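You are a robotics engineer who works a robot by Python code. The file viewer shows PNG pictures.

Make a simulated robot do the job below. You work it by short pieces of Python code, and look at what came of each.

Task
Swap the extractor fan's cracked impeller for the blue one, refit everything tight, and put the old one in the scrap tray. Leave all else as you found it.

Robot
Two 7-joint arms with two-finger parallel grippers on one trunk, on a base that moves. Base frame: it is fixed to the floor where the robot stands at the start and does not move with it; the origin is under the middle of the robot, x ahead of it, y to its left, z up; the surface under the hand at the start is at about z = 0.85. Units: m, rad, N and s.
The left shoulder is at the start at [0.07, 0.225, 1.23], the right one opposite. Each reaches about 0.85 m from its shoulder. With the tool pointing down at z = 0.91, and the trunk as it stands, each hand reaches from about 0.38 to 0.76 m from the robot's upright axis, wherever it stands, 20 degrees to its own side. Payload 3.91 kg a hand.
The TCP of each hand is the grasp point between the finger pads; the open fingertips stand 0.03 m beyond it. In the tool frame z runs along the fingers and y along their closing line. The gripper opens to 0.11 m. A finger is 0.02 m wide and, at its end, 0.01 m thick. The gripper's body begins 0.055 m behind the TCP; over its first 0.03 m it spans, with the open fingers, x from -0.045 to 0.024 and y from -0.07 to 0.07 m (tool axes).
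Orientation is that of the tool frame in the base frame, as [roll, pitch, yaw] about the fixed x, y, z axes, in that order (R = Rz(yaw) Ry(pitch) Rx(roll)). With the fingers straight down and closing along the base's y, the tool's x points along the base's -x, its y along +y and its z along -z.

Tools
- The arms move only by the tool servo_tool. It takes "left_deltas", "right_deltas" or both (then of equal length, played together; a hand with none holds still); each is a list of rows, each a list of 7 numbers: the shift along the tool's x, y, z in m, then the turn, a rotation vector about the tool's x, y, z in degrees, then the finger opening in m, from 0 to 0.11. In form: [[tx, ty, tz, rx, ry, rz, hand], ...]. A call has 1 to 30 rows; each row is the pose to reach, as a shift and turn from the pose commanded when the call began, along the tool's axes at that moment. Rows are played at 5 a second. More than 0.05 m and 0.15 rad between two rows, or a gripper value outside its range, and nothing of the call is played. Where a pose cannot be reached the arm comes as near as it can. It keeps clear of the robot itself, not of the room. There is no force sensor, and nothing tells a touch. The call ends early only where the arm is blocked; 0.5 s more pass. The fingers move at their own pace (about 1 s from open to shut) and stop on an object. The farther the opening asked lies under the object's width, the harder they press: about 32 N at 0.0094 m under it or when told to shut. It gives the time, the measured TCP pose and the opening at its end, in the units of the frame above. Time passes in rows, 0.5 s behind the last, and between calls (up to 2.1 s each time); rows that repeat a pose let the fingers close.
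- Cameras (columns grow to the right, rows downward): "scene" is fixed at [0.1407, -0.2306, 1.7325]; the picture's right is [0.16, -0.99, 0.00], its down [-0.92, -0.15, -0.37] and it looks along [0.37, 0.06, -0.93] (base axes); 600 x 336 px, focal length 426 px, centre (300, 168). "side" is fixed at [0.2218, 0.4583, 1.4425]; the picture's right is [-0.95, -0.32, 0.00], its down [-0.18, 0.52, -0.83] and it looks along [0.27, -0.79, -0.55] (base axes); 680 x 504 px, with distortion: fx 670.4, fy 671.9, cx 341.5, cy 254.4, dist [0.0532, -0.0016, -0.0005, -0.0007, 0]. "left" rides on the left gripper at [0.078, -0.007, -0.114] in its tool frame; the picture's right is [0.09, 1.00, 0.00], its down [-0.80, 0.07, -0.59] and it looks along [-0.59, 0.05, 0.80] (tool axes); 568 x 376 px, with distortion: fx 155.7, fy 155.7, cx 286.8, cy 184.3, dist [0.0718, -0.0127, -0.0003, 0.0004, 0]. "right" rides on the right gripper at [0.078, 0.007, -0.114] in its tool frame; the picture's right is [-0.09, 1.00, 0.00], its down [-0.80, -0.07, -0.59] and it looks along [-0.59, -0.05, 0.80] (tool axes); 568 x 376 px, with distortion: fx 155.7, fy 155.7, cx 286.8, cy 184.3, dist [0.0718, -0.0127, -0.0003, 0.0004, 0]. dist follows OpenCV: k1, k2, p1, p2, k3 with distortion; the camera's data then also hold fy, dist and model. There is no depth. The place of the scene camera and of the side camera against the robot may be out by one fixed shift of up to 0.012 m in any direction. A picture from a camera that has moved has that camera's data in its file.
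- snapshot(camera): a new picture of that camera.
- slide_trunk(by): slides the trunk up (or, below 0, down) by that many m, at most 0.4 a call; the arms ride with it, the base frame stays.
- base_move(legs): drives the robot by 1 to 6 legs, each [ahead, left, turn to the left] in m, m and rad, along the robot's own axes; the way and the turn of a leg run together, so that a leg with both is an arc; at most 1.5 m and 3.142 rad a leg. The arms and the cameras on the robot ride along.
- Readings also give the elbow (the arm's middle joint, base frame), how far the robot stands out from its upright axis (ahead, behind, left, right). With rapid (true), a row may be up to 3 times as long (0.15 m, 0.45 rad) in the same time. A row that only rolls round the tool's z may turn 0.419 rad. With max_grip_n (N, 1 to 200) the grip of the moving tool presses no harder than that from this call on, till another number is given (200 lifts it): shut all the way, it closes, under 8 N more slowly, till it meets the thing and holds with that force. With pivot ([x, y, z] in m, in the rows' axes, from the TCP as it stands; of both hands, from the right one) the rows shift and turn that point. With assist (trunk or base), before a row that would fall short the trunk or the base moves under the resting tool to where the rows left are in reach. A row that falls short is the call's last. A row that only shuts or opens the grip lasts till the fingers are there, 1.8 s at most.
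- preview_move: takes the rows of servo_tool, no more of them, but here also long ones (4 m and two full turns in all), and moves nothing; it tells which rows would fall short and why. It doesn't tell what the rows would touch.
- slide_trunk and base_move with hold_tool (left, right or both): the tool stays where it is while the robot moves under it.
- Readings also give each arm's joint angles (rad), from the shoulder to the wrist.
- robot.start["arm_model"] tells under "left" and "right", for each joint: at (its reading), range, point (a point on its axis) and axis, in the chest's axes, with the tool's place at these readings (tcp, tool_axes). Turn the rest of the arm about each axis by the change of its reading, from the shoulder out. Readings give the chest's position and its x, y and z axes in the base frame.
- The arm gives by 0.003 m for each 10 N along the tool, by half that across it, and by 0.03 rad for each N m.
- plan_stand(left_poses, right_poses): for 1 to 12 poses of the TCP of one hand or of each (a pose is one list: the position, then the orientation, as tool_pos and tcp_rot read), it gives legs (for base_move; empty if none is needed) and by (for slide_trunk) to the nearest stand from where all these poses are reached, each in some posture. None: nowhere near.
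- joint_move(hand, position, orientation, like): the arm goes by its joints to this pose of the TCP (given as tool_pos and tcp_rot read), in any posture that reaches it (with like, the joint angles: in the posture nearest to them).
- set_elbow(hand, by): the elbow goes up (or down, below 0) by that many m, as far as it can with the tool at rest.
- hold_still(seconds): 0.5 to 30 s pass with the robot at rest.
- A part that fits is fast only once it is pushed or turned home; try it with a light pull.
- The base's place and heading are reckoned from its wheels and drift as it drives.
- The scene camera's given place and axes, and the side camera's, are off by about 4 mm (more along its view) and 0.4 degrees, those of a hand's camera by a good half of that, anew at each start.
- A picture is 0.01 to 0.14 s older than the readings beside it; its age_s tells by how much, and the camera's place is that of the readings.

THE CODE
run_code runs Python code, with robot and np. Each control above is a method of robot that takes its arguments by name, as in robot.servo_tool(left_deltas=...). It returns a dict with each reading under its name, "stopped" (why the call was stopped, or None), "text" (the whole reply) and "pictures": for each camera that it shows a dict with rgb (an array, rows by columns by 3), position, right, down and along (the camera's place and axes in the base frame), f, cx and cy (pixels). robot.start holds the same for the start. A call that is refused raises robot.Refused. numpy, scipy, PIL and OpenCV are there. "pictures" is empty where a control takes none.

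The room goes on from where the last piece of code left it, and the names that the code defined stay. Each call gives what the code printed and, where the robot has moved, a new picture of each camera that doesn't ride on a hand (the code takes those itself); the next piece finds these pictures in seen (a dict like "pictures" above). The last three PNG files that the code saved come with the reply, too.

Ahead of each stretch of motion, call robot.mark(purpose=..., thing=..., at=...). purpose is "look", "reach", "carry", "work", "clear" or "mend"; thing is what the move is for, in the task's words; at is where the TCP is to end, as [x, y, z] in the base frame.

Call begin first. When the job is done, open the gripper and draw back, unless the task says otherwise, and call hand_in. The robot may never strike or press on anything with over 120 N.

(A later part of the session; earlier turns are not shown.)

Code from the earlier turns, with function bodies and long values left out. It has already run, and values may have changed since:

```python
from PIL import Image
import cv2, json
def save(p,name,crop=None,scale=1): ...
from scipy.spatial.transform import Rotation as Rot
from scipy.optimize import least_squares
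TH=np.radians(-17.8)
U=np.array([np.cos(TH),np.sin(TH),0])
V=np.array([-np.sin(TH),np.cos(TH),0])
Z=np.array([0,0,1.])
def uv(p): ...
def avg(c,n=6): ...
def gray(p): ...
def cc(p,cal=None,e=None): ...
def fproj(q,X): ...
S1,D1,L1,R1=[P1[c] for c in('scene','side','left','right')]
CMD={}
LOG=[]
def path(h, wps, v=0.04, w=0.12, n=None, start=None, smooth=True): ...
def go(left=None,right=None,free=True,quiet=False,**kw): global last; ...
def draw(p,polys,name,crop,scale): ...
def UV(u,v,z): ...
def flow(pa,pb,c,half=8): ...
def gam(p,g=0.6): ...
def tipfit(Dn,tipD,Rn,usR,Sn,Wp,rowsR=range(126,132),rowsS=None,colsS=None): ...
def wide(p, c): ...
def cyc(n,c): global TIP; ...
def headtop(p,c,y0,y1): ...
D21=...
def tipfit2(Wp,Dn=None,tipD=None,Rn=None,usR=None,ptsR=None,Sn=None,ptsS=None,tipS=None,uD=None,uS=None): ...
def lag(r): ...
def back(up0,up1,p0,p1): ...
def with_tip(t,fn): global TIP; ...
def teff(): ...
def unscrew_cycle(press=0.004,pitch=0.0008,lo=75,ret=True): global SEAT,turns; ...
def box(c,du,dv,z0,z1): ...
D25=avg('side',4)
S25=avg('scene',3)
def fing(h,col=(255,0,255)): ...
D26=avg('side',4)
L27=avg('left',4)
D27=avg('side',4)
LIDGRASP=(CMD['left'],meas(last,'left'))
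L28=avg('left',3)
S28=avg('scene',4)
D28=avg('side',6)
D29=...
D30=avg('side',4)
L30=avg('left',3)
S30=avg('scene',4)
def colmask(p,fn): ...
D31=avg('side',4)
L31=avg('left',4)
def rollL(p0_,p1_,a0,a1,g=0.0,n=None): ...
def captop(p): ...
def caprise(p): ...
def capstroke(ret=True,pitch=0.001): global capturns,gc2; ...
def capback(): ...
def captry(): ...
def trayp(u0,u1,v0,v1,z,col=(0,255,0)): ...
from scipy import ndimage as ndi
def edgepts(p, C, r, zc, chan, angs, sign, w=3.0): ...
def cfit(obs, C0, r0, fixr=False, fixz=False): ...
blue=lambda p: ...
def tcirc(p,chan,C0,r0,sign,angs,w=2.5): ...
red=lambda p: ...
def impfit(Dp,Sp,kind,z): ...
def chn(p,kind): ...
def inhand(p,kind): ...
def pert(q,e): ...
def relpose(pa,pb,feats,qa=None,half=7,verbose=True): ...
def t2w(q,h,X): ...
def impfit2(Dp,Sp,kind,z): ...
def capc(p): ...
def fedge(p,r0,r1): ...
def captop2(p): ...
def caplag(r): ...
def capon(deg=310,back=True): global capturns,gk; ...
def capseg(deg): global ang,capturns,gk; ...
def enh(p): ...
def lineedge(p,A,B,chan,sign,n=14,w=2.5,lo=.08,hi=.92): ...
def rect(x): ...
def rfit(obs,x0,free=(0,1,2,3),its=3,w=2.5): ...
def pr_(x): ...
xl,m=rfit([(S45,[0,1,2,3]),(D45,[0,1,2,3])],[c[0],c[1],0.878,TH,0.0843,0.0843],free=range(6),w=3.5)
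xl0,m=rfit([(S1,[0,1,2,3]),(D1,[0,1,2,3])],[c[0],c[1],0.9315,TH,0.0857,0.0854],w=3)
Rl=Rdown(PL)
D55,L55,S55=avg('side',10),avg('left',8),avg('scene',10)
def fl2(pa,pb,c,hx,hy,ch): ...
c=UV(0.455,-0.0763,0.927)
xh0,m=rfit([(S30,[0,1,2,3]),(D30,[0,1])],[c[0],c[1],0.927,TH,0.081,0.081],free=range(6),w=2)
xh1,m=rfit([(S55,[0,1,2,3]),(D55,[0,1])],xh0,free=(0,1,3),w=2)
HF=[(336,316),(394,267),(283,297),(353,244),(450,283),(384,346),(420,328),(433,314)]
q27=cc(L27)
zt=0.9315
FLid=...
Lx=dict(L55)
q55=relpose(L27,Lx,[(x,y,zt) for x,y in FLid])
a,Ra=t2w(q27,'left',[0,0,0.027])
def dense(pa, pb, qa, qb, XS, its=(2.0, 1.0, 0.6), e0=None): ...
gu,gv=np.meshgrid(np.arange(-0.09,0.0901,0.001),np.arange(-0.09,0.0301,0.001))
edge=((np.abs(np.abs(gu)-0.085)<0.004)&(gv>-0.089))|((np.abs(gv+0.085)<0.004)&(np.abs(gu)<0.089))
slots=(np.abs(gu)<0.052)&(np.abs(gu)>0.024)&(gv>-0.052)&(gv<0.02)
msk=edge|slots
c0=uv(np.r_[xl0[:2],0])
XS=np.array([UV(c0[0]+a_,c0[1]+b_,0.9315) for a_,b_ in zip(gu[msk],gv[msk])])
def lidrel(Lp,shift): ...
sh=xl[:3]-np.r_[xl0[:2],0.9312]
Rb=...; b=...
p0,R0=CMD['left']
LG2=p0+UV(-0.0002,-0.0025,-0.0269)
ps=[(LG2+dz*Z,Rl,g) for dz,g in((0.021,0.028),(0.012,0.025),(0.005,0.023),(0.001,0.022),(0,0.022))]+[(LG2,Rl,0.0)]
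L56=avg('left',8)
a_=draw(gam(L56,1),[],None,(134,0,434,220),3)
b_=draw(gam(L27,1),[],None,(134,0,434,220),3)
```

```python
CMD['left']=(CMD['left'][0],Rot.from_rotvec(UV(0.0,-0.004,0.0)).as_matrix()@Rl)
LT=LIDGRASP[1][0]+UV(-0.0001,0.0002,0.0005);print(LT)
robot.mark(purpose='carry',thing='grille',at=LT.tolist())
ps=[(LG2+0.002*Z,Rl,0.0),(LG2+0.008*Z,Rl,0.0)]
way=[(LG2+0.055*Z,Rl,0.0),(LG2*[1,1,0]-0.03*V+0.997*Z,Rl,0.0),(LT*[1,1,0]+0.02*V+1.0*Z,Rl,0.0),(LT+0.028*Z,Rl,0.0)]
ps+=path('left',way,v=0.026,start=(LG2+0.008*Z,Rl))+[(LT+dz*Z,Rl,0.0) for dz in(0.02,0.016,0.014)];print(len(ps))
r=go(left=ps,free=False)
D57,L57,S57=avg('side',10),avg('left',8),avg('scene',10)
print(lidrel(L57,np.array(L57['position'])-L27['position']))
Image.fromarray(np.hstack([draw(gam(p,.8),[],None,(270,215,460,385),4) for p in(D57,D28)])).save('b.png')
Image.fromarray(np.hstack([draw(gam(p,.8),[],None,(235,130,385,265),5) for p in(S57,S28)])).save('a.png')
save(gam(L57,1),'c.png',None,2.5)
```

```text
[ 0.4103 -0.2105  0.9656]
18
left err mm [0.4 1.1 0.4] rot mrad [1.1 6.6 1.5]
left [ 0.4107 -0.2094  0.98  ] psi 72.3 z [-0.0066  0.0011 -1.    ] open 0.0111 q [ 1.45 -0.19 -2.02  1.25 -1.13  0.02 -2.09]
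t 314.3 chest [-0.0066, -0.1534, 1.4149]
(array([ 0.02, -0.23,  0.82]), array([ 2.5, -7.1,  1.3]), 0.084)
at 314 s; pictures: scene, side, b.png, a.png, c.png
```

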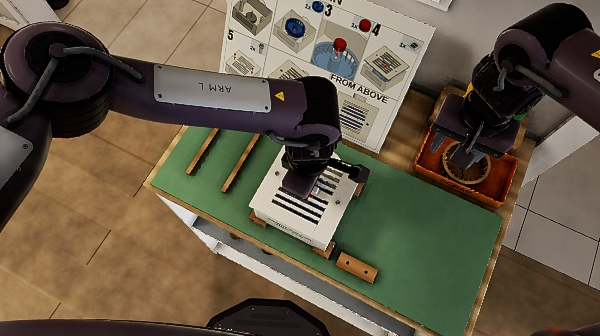

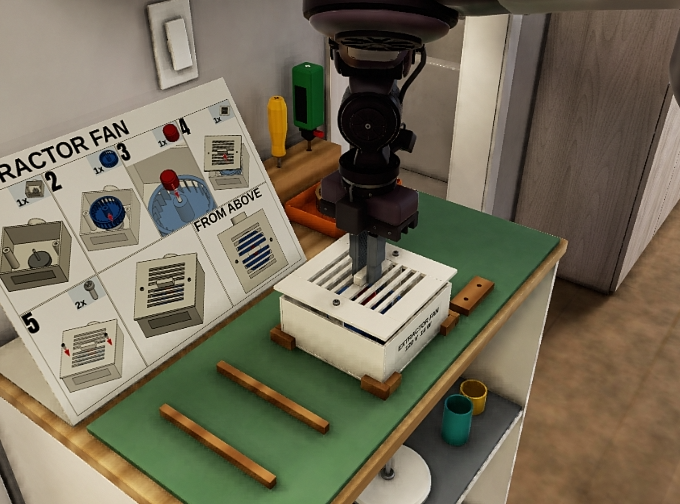

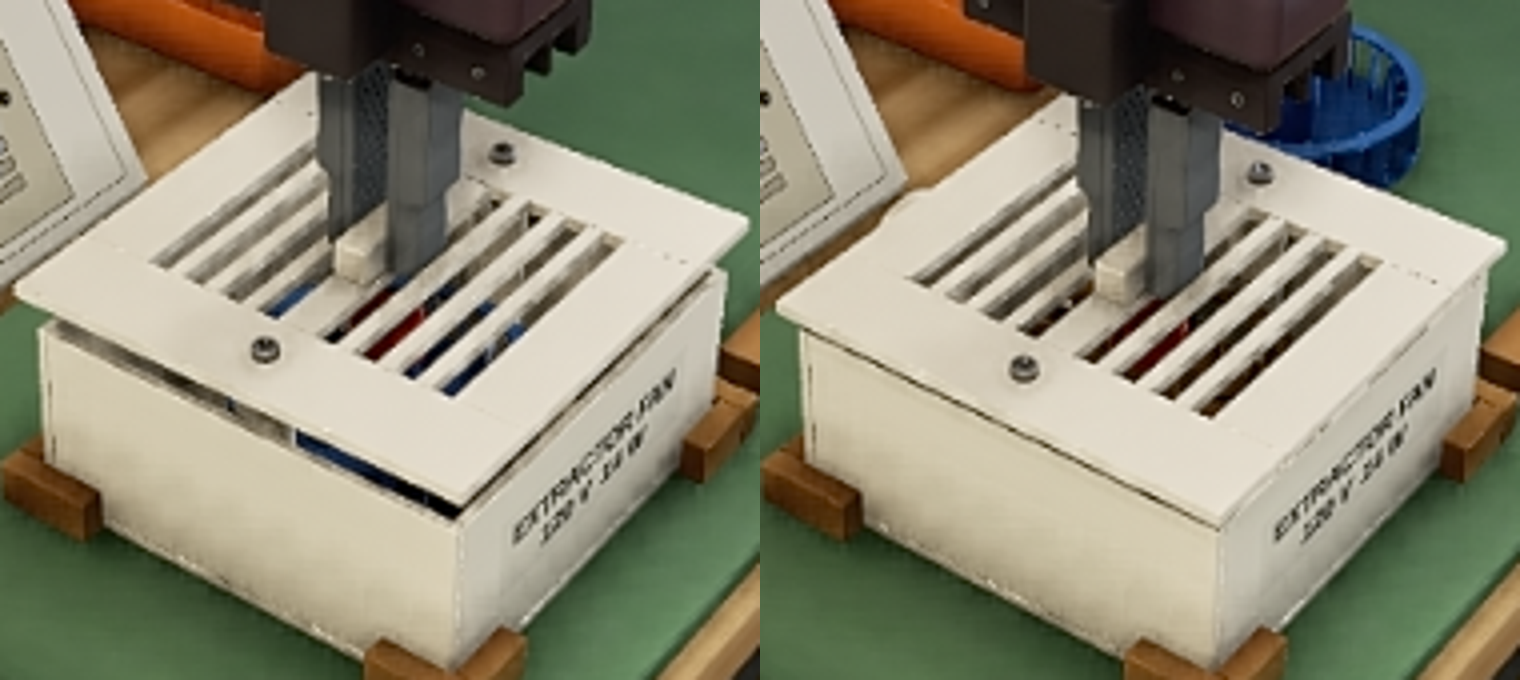

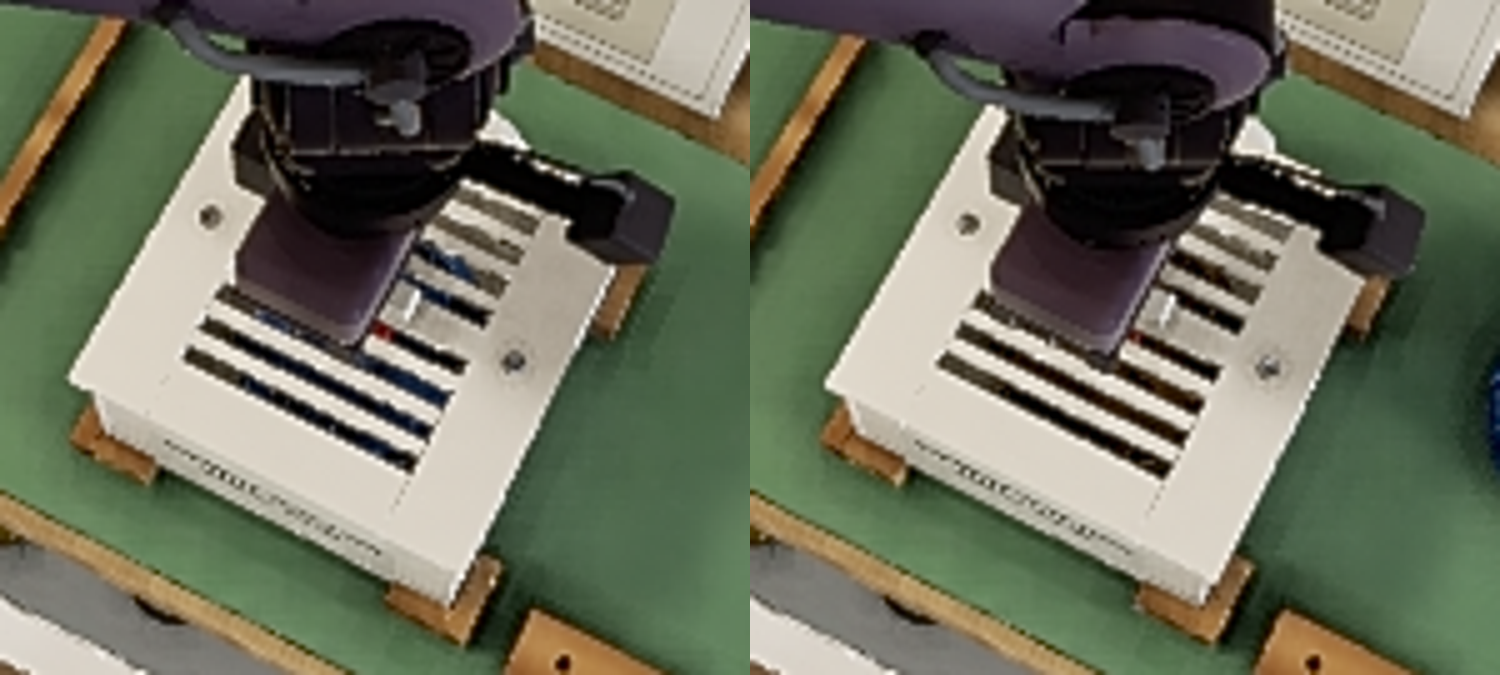

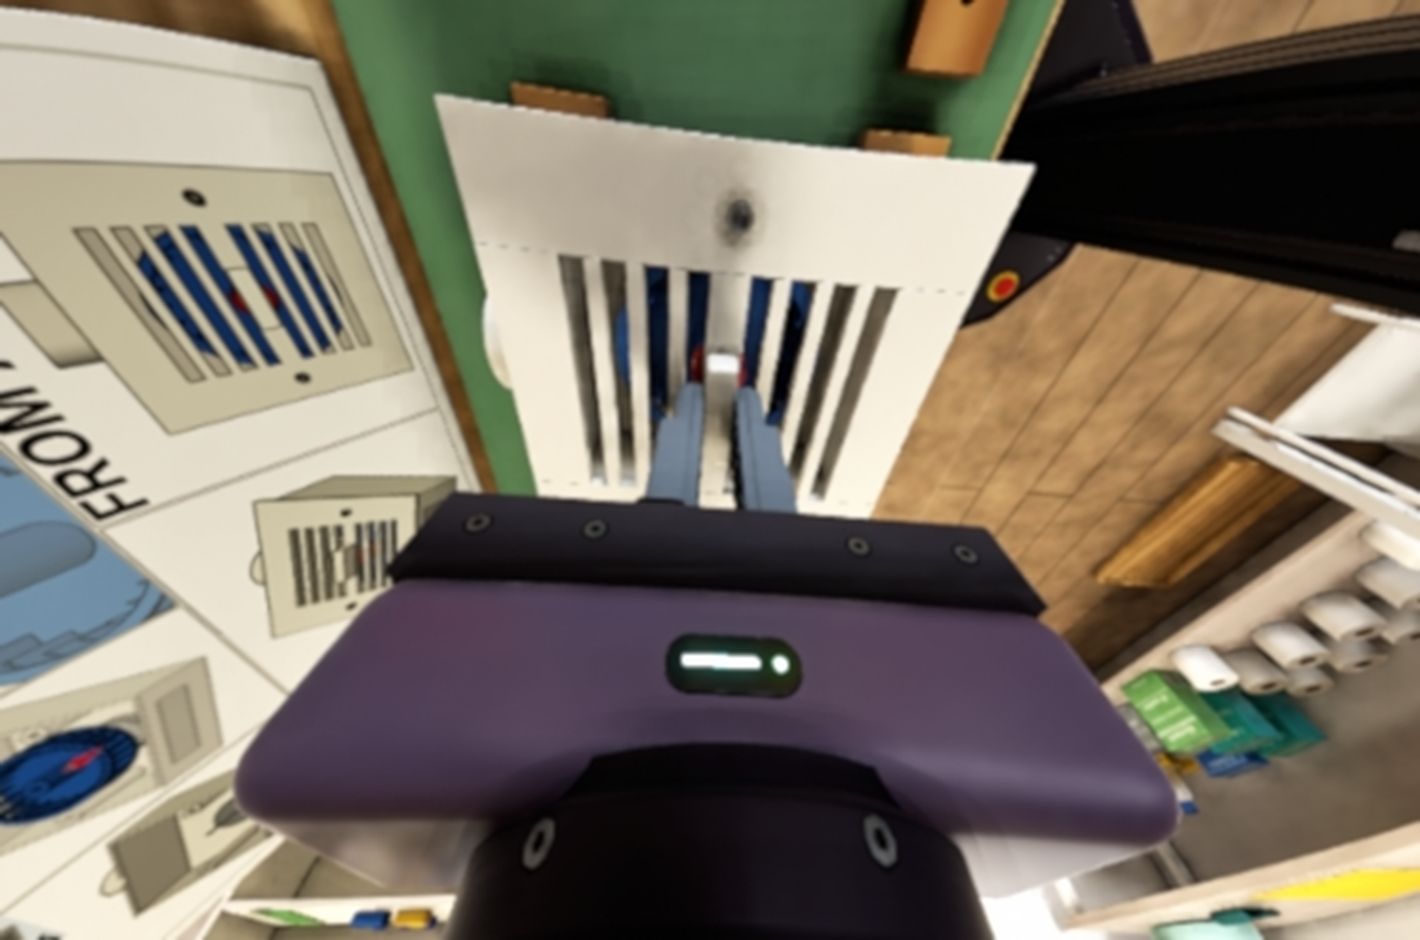

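```python
def rigid(pairs,XS,C,e0=None,its=(1.5,0.7),free=range(6)):
    e=np.zeros(6) if e0 is None else np.array(e0,float);free=list(free)
    for sg in its:
        dat=[]
        for pa,pb,ok in pairs:
            hp=lambda p:ndi.gaussian_filter(p['f32'][:,:,2].astype(float),sg)
            X=XS[ok(XS)];q=cc(pa);u=fproj(q,X)-.5;dat.append((X,cc(pb),ndi.map_coordinates(hp(pa),[u[:,1],u[:,0]],order=3),ndi.spline_filter(hp(pb))))
        def f(y):
            ee=e.copy();ee[free]=y;o=[]
            for X,q,va,B_ in dat:
                u=fproj(q,(X-C)@Rot.from_rotvec(ee[3:]).as_matrix().T+C+ee[:3])-.5;vb=ndi.map_coordinates(B_,[u[:,1],u[:,0]],order=3,prefilter=False,mode='nearest')
                o.append(vb*np.median(va)/np.median(vb)-va)
            return np.concatenate(o)
        s=least_squares(f,e[free],loss='soft_l1',f_scale=6,x_scale=1e-3);e[free]=s.x
    return e,round(float(np.median(np.abs(s.fun))),1)
gu,gv=np.meshgrid(np.arange(-0.09,0.0901,0.001),np.arange(-0.09,0.0901,0.001))
LX=np.array([UV(c0[0]+a_,c0[1]+b_,0.9315) for a_,b_ in zip(gu.ravel(),gv.ravel())]);gu=gu.ravel();gv=gv.ravel()
okD=((np.abs(gu)<0.05)&(np.abs(gv)<0.056)&((gu<-0.024)|((gu>0.02)&(gv>0.01))))|((np.abs(gu-0.085)<0.004)&(gv>0.04)&(gv<0.08))|((np.abs(gv+0.085)<0.004)&(gu<-0.05)&(gu>-0.08))|(np.hypot(gu,np.abs(gv)-0.0665)<0.008)
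okS=((gu<-0.02)&(gu>-0.05)&(np.abs(gv)<0.056))|((gu<0.03)&(gu>-0.05)&(gv<-0.02)&(gv>-0.056))|((np.abs(gv-0.085)<0.005)&(gu<0.04)&(gu>-0.06))|((np.abs(gv+0.085)<0.005)&(gu<0.02)&(gu>-0.06))|(np.hypot(gu,np.abs(gv)-0.0665)<0.008)
Cl=UV(c0[0],c0[1],0.9315)
e,m=rigid([(D28,D57,lambda X:okD),(S28,S57,lambda X:okS)],LX,Cl+0.007*Z*0,e0=[0,0,0.007,0,0,0]) if False else (None,None)
LX7=LX+0.007*Z
e,m=rigid([(D28,D57,lambda X:okD),(S28,S57,lambda X:okS)],LX7,Cl+0.007*Z,e0=[0,0,0.007,0,0,0]);print('28->57',(uv(e[:3])*1000).round(2),(uv(e[3:])*1000).round(1),m)
e2,m=rigid([(D27,D28,lambda X:okD)],LX,Cl,e0=[0,0,0.007,0,0,0],free=(0,2,3,4,5));print('27->28',(uv(e2[:3])*1000).round(2),(uv(e2[3:])*1000).round(1),m)
print('housing',[flow(D28,D57,c_,6) for c_ in[(420,328),(433,314),(384,358),(283,322)]],[flow(S28,S57,c_,5) for c_ in[(280,229),(295,236)]],'static',[flow(D28,D57,c_,7) for c_ in[(380,388),(262,235),(560,240)]],[flow(S28,S57,c_,6) for c_ in[(356,266),(145,184),(325,252)]])
FE2=[(207,37,.868),(243,38,.868),(346,53,.868),(378,56,.868),(364,27,.868),(392,29,.868),(128,26,.86),(163,148,.89),(131,71,.915),(77,79,.965),(121,151,.925),(69,172,.97),(101,200,.93),(175,165,.865),(493,166,.6),(480,266,.5),(441,230,0.0),(500,305,0.3)]
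q28=cc(L28);q57=relpose(L28,L57,[f for f in FE2[:6]]+[(x,y,z) for x,y,z in FE2[6:7]]+FE2[15:])
a,Ra=t2w(q28,'left',[0,0,0.034]);b,Rb=t2w(q57,'left',[0,0,0.034]);print('hand 28->57',(uv(b-a)*1000).round(2),uv(Rot.from_matrix(Rb@Ra.T).as_rotvec()*1000).round(1))
```

```text
28->57 [-1.21  1.85  9.29] [-0.9  7.7  1.9] 7.8
27->28 [0.64 0.21 5.71] [-1.6  0.7  0.4] 5.9
housing [(array([-0.19,  0.26], dtype=float32), 0.952), (array([-0.08,  0.26], dtype=float32), 0.961), (array([-0.24,  0.01], dtype=float32), 0.867), (array([-0.12,  1.63], dtype=float32), 0.983)] [(array([-0.1,  0. ], dtype=float32), 0.987), (array([1.79, 0.98], dtype=float32), 0.93)] static [(array([-0.09,  0.09], dtype=float32), 0.992), (array([ 0.01, -0.01], dtype=float32), 1.0), (array([-0.01, -0.  ], dtype=float32), 0.99)] [(array([ 0.12, -0.02], dtype=float32), 0.992), (array([ 0.02, -0.01], dtype=float32), 0.997), (array([-0.25, -0.33], dtype=float32), 0.942)]
10 res [2.77 0.57 1.93 0.23 0.93 0.08 0.06 0.52 0.49 0.7 ]
hand 28->57 [-0.7   1.65  8.64] [-3.3  4.5  2.7]
at 314 s; pictures: none, as the robot has not moved
```

```python
p0=CMD['left'][0];Rl2=Rot.from_rotvec(UV(0.001,-0.006,-0.002)).as_matrix()@Rl
LT2=p0+UV(0.0006,-0.0013,-0.0152)
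robot.mark(purpose='carry',thing='grille',at=LT2.tolist())
r=go(left=[(LT2+dz*Z,Rl2,0.0) for dz in(0.0135,0.0115,0.009,0.0065,0.004,0.002,0.0003,-0.001)],free=False)
D58,L58,S58=avg('side',10),avg('left',8),avg('scene',10)
e,m=rigid([(D27,D58,lambda X:okD),],LX,Cl,free=(0,2,3,4,5));print('27->58',(uv(e[:3])*1000).round(2),(uv(e[3:])*1000).round(1),m)
print(lidrel(L58,np.array(L58['position'])-L27['position']))
print('housing',[flow(D57,D58,c_,6) for c_ in[(420,328),(433,314)]])
Image.fromarray(np.hstack([draw(gam(p,.8),[],None,(270,225,460,385),4.5) for p in(D58,D27)])).save('b.png')
Image.fromarray(np.vstack([np.hstack([draw(gam(p,.8),[],None,(c_[0]-12,c_[1]-14,c_[0]+12,c_[1]+10),16) for c_ in((336,311),(395,262))]) for p in(D58,D27)])).save('a.png')
```

```text
left err mm [-1.3  0.7  4.2] rot mrad [ 2.4 -5.6  2.4]
left [ 0.4091 -0.2112  0.9676] psi 72.2 z [ 0.0116  0.0015 -0.9999] open 0.0112 q [ 1.42 -0.21 -2.05  1.22 -1.1  -0.   -2.1 ]
t 316.1 chest [-0.0064, -0.1531, 1.4159]
27->58 [0.78 0.25 2.43] [ -0.8 -29.8  -1.1] 5.4
(array([-0.06, -0.26,  0.64]), array([ 4.2, 15.6,  1.6]), 0.051)
housing [(array([0.01, 0.02], dtype=float32), 0.996), (array([0.05, 0.02], dtype=float32), 0.997)]
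at 316 s; pictures: scene, side, b.png, a.png
```

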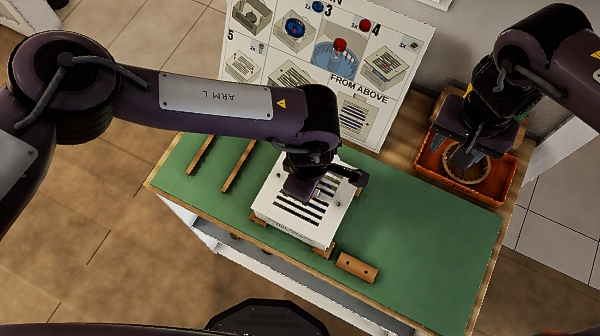

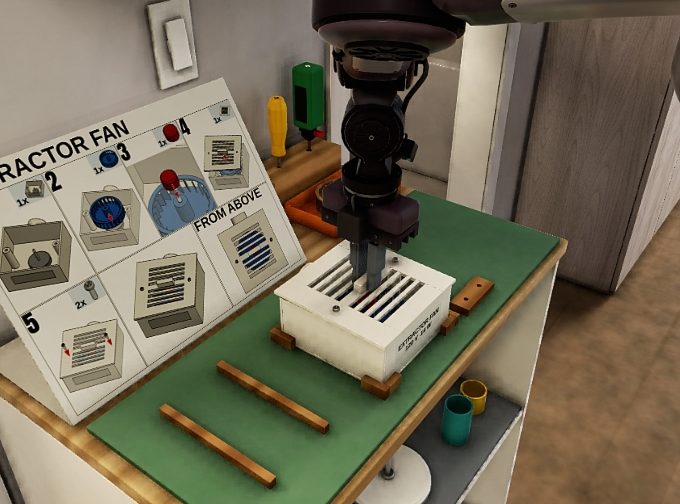

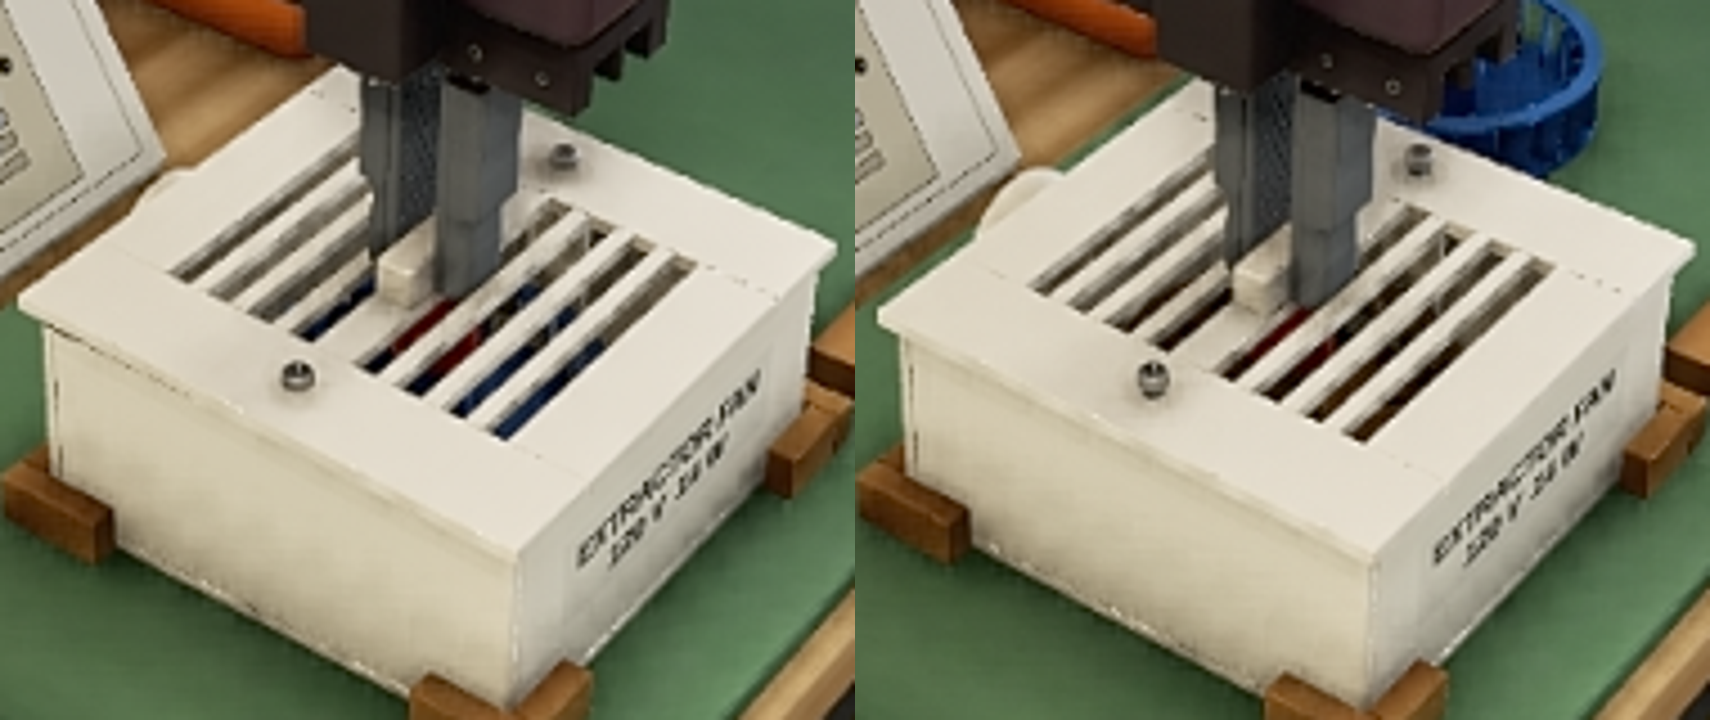

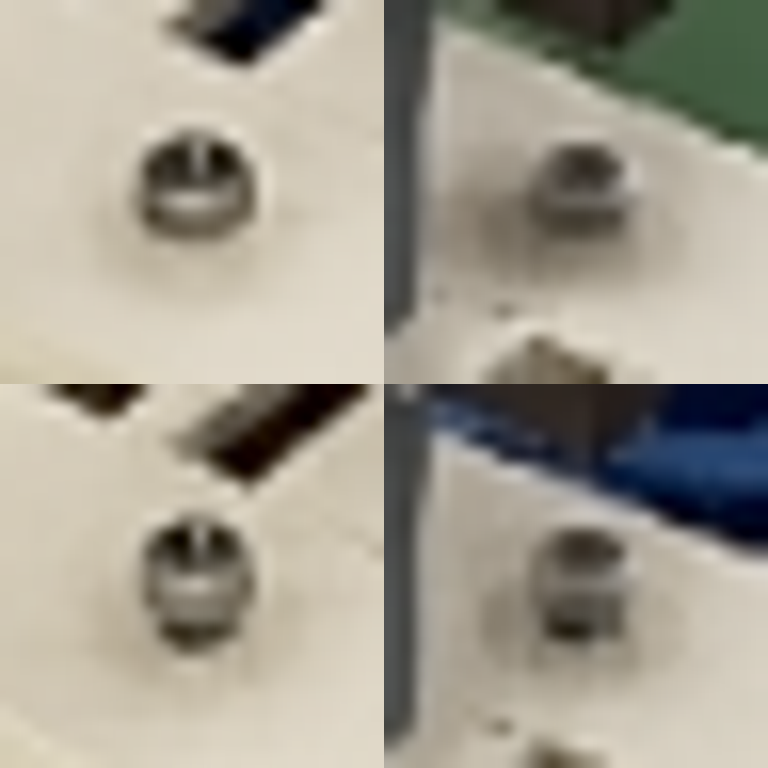

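```python
okD2=okD|((np.abs(gu+0.085)<0.004)&(np.abs(gv)<0.08))
for n,p in(('D1',D1),('D21',D21),('D25',D25),('D26',D26)):
    e,m=rigid([(D27,p,lambda X:okD),],LX,Cl,free=(0,1,5));print('27->',n,(uv(e[:3])*1000).round(2),(uv(e[3:])*1000).round(1),m,'housing',[flow(D27,p,c_,6)[0] for c_ in[(420,328),(433,314)]])
print('58 housing',[flow(D27,D58,c_,6)[0] for c_ in[(420,328),(433,314)]])
e,m=rigid([(D28,D58,lambda X:okD),(S28,S58,lambda X:okS)],LX7,Cl+0.007*Z,e0=[0,0,-0.004,0,-0.03,0]);print('28->58',(uv(e[:3])*1000).round(2),(uv(e[3:])*1000).round(1),m)
e,m=rigid([(D57,D58,lambda X:okD),(S57,S58,lambda X:okS)],LX+0.0155*Z+UV(-.0005,.0015,0),Cl+0.0155*Z,e0=[0,0,-0.013,0,-0.03,0]);print('57->58',(uv(e[:3])*1000).round(2),(uv(e[3:])*1000).round(1),m)
print('S1->58',[ (lambda e:((uv(e[0][:3])*1000).round(2),(uv(e[0][3:])*1000).round(1),e[1]))(rigid([(Dp,D58,lambda X:okD),(Sp,S58,lambda X:okS)],LX,Cl,e0=[0,0,0.002,0,-0.03,0])) for Dp,Sp in((D1,S1),(D25,S25))])
q=cc(D27);print('px per mm U,V',[(fproj(q,UV(0.375,-0.07,0.895)+1e-3*d)-fproj(q,UV(0.375,-0.07,0.895))).round(2) for d in(U,V)])
```

```text
27-> D1 [-0.68 -0.61  0.  ] [ 0.   0.  -0.1] 7.2 housing [array([ 0.54, -0.33], dtype=float32), array([ 0.58, -0.19], dtype=float32)]
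27-> D21 [-0.52  0.26  0.  ] [0.  0.  0.4] 6.1 housing [array([ 0.28, -0.07], dtype=float32), array([0.22, 0.18], dtype=float32)]
27-> D25 [-0.42  0.3   0.  ] [ 0.   0.  -0.4] 5.0 housing [array([0.07, 0.09], dtype=float32), array([0.05, 0.11], dtype=float32)]
27-> D26 [-0.5   0.43  0.  ] [ 0.   0.  -0.2] 3.6 housing [array([0.08, 0.09], dtype=float32), array([0.05, 0.15], dtype=float32)]
58 housing [array([-0.16,  0.29], dtype=float32), array([-0.06,  0.26], dtype=float32)]
28->58 [-0.06 -0.13 -2.92] [ -6.1 -32.2  -5.1] 7.7
57->58 [  1.07  -1.93 -12.52] [ 10.2 -27.6   0.5] 9.8
S1->58 [(array([0.88, 0.79, 3.28]), array([  9.1, -28.5,   0. ]), 23.2), (array([ 0.81, -0.02,  2.87]), array([  4.1, -25.1,  -1.3]), 11.4)]
px per mm U,V [array([-0.68, -0.31]), array([-0.42,  0.42])]
at 316 s; pictures: none, as the robot has not moved
```

```python
Rl3=Rot.from_rotvec(UV(0.0,-0.004,-0.001)).as_matrix()@Rl
LT3=LT2+UV(-0.0012,0.0002,0)
robot.mark(purpose='mend',thing='grille',at=LT3.tolist())
ps=[(LT2+UV(-0.0003,0,0.003),Rl3,0.0),(LT3+0.0042*Z,Rl3,0.0),(LT3+0.003*Z,Rl3,0.0),(LT3+0.0012*Z,Rl3,0.0),(LT3-0.0005*Z,Rl3,0.0)]
r=go(left=ps,free=False)
D59,L59,S59=avg('side',10),avg('left',8),avg('scene',10)
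e,m=rigid([(D27,D59,lambda X:okD),],LX,Cl,free=(0,2,3,4,5));print('27->59',(uv(e[:3])*1000).round(2),(uv(e[3:])*1000).round(1),m)
print(lidrel(L59,np.array(L59['position'])-L27['position']))
print('housing',[flow(D27,D59,c_,6) for c_ in[(420,328),(433,314)]])
Image.fromarray(np.hstack([draw(gam(p,.8),[],None,(270,225,460,385),4.5) for p in(D59,D27)])).save('b.png')
Image.fromarray(np.vstack([np.hstack([draw(gam(p,.8),[],None,(c_[0]-12,c_[1]-14,c_[0]+12,c_[1]+10),16) for c_ in((336,311),(395,262))]) for p in(D59,D27)])).save('a.png')
```

```text
left err mm [-0.3  0.4  3.7] rot mrad [ 0.8 -7.2  1.5]
left [ 0.4091 -0.2109  0.9676] psi 72.2 z [ 0.011  -0.0004 -0.9999] open 0.0112 q [ 1.42 -0.2  -2.05  1.23 -1.1  -0.01 -2.1 ]
t 317.3 chest [-0.0068, -0.1538, 1.4135]
27->59 [0.78 0.25 2.29] [  1.2 -28.9   0.3] 5.4
(array([-0.06, -0.25,  0.65]), array([ 4.1, 16.2,  1.7]), 0.051)
housing [(array([-0.16,  0.29], dtype=float32), 0.956), (array([-0.04,  0.23], dtype=float32), 0.966)]
at 317 s; pictures: scene, side, b.png, a.png
```

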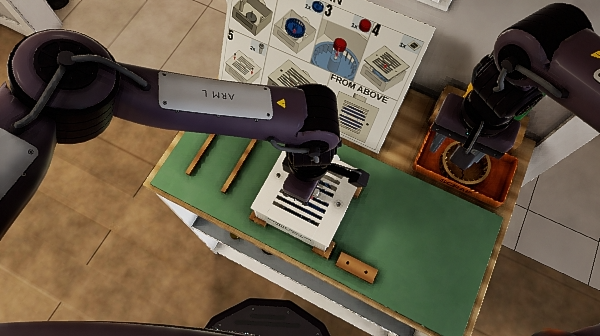

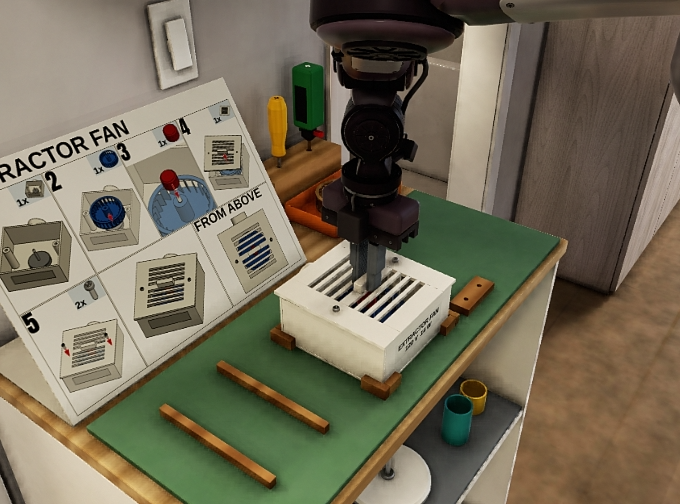

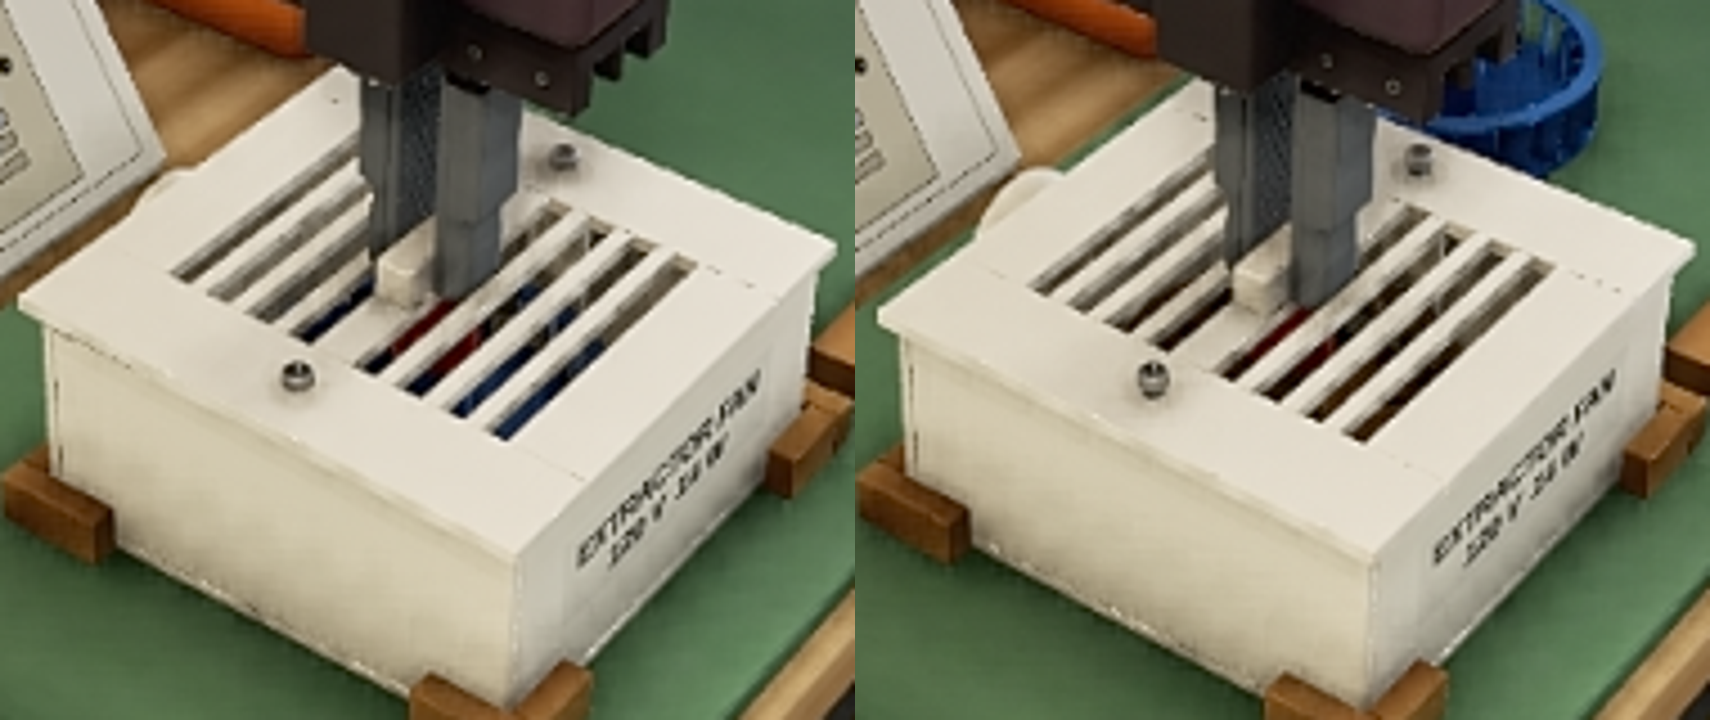

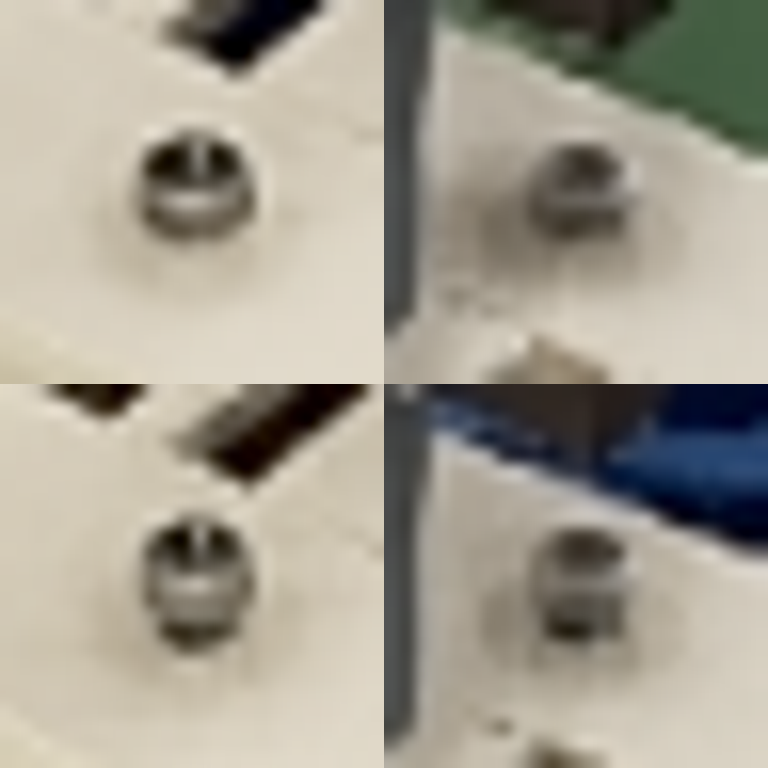

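```python
LT4=LT3+UV(-0.0009,0.0002,0)
robot.mark(purpose='mend',thing='grille',at=(LT4+0.0075*Z).tolist())
r=go(left=[(LT3+0.004*Z,Rl3,0.0),(LT3+0.007*Z,Rl3,0.0),(LT4+0.0075*Z,Rl3,0.0)],free=False)
D60,L60,S60=avg('side',10),avg('left',8),avg('scene',10)
def lidpos(Dp,Sp,dz):
    e,m=rigid([(D28,Dp,lambda X:okD),(S28,Sp,lambda X:okS)],LX7,Cl+0.007*Z,e0=[0,0,dz-0.007,0,0,0]);print('28->',(uv(e[:3])*1000).round(2),(uv(e[3:])*1000).round(1),m)
    e,m=rigid([(D27,Dp,lambda X:okD),],LX,Cl,e0=[0,0,dz,0,0,0],free=(0,2,3,4,5));print('27->',(uv(e[:3])*1000).round(2),(uv(e[3:])*1000).round(1),m)
lidpos(D60,S60,0.007)
print(lidrel(L60,np.array(L60['position'])-L27['position']))
print('housing',[flow(D27,D60,c_,6) for c_ in[(420,328),(433,314)]])
q60=relpose(L28,L60,FE2[:7]+FE2[15:]);a,Ra=t2w(q28,'left',[0,0,0.034]);b,Rb=t2w(q60,'left',[0,0,0.034]);print('hand 28->',(uv(b-a)*1000).round(2),uv(Rot.from_matrix(Rb@Ra.T).as_rotvec()*1000).round(1))
Image.fromarray(np.hstack([draw(gam(p,.8),[],None,(270,225,460,385),4.5) for p in(D60,D28)])).save('b.png')
```

```text
left err mm [-0.6  2.  -2.6] rot mrad [2.3 0.7 0.5]
left [ 0.408  -0.2089  0.9693] psi 72.2 z [ 0.0031  0.0011 -1.    ] open 0.0112 q [ 1.43 -0.2  -2.04  1.24 -1.1  -0.   -2.09]
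t 318.2 chest [-0.0037, -0.1538, 1.4128]
28-> [-1.29  0.74 -1.73] [ -0.  -18.6  -1.7] 5.4
27-> [0.1  0.03 2.96] [ -0.6 -18.   -0.5] 6.7
(array([-0.06, -0.21,  0.54]), array([ 0.6, 13.2,  1.6]), 0.047)
housing [(array([-0.13,  0.26], dtype=float32), 0.959), (array([-0.01,  0.29], dtype=float32), 0.97)]
10 res [1.44 1.06 1.88 0.5  0.49 0.25 0.1  0.42 0.18 0.32]
hand 28-> [-1.21  0.68 -1.77] [-0.4 -3.6  1.6]
at 318 s; pictures: scene, side, b.png
```

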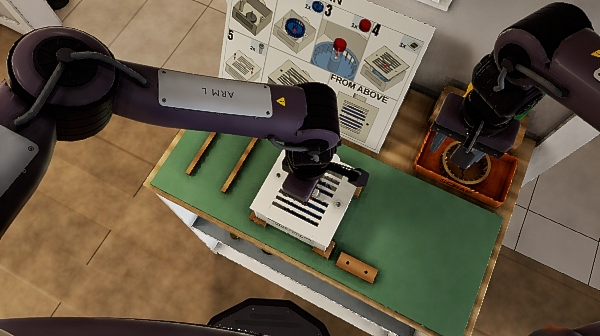

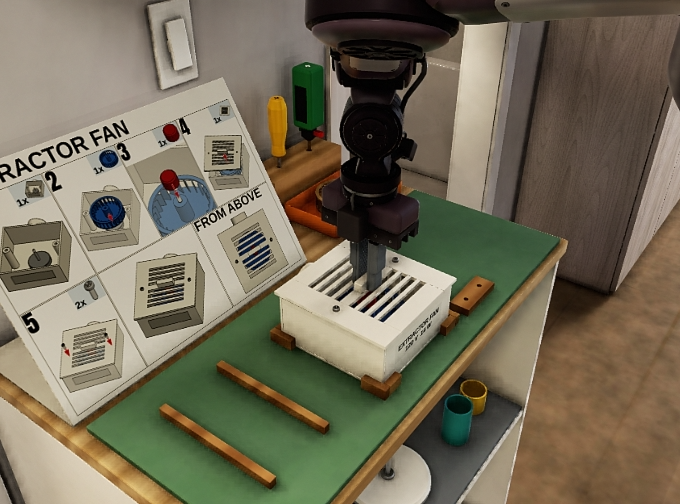

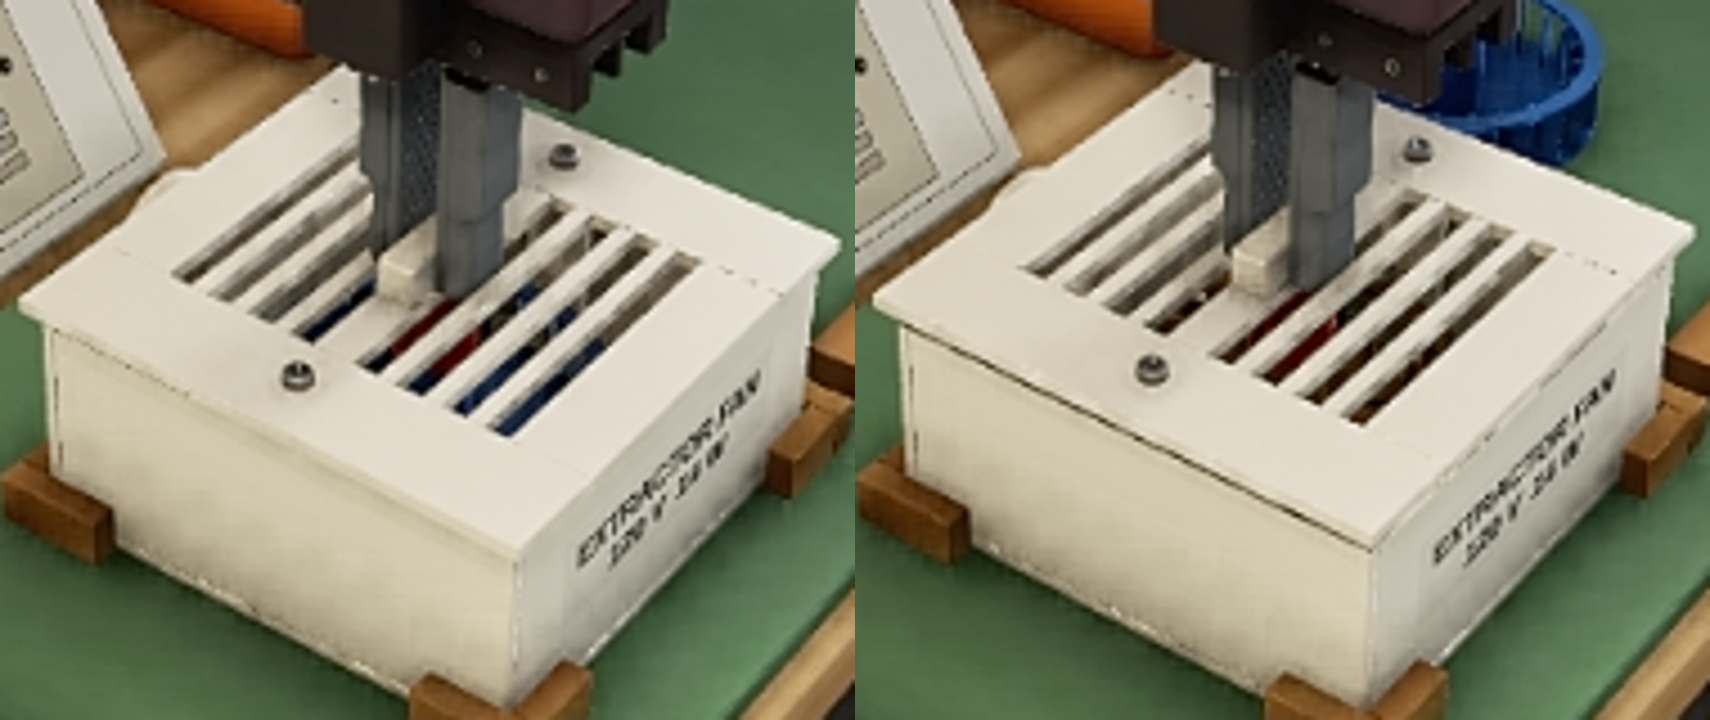

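```python
Rl4=Rot.from_rotvec(UV(0.0,0.008,0.0)).as_matrix()@Rl3
LT5=LT4+UV(0.0001,0,0)
robot.mark(purpose='carry',thing='grille',at=LT5.tolist())
r=go(left=[(LT5+dz*Z,Rl4,0.0) for dz in(0.006,0.0045,0.003,0.0015,0.0)],free=False)
D61,L61,S61=avg('side',10),avg('left',8),avg('scene',10)
lidpos(D61,S61,0.0)
print(lidrel(L61,np.array(L61['position'])-L27['position']))
print('housing',[flow(D27,D61,c_,6) for c_ in[(420,328),(433,314)]])
Image.fromarray(np.hstack([draw(gam(p,.8),[],None,(270,225,460,385),4.5) for p in(D61,D27)])).save('b.png')
Image.fromarray(np.vstack([np.hstack([draw(gam(p,.8),[],None,(c_[0]-12,c_[1]-14,c_[0]+12,c_[1]+10),16) for c_ in((336,311),(395,262))]) for p in(D61,D27)])).save('a.png')
```

```text
left err mm [1.1 0.5 1.8] rot mrad [1.4 4.4 1.5]
left [ 0.4098 -0.2104  0.9662] psi 72.2 z [-0.0082  0.0026 -1.    ] open 0.0112 q [ 1.42 -0.21 -2.05  1.21 -1.1   0.02 -2.11]
t 319.4 chest [-0.0051, -0.1539, 1.4134]
28-> [-1.49  0.53 -6.03] [-1.2 -2.1 -3.4] 5.7
27-> [-0.3 -0.1 -1. ] [-1.3 -2.4 -3.5] 6.0
(array([-0.05, -0.2 ,  0.47]), array([-1. ,  6.9,  2.2]), 0.039)
housing [(array([-0.12,  0.27], dtype=float32), 0.962), (array([0.  , 0.34], dtype=float32), 0.965)]
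at 319 s; pictures: scene, side, b.png, a.png
```

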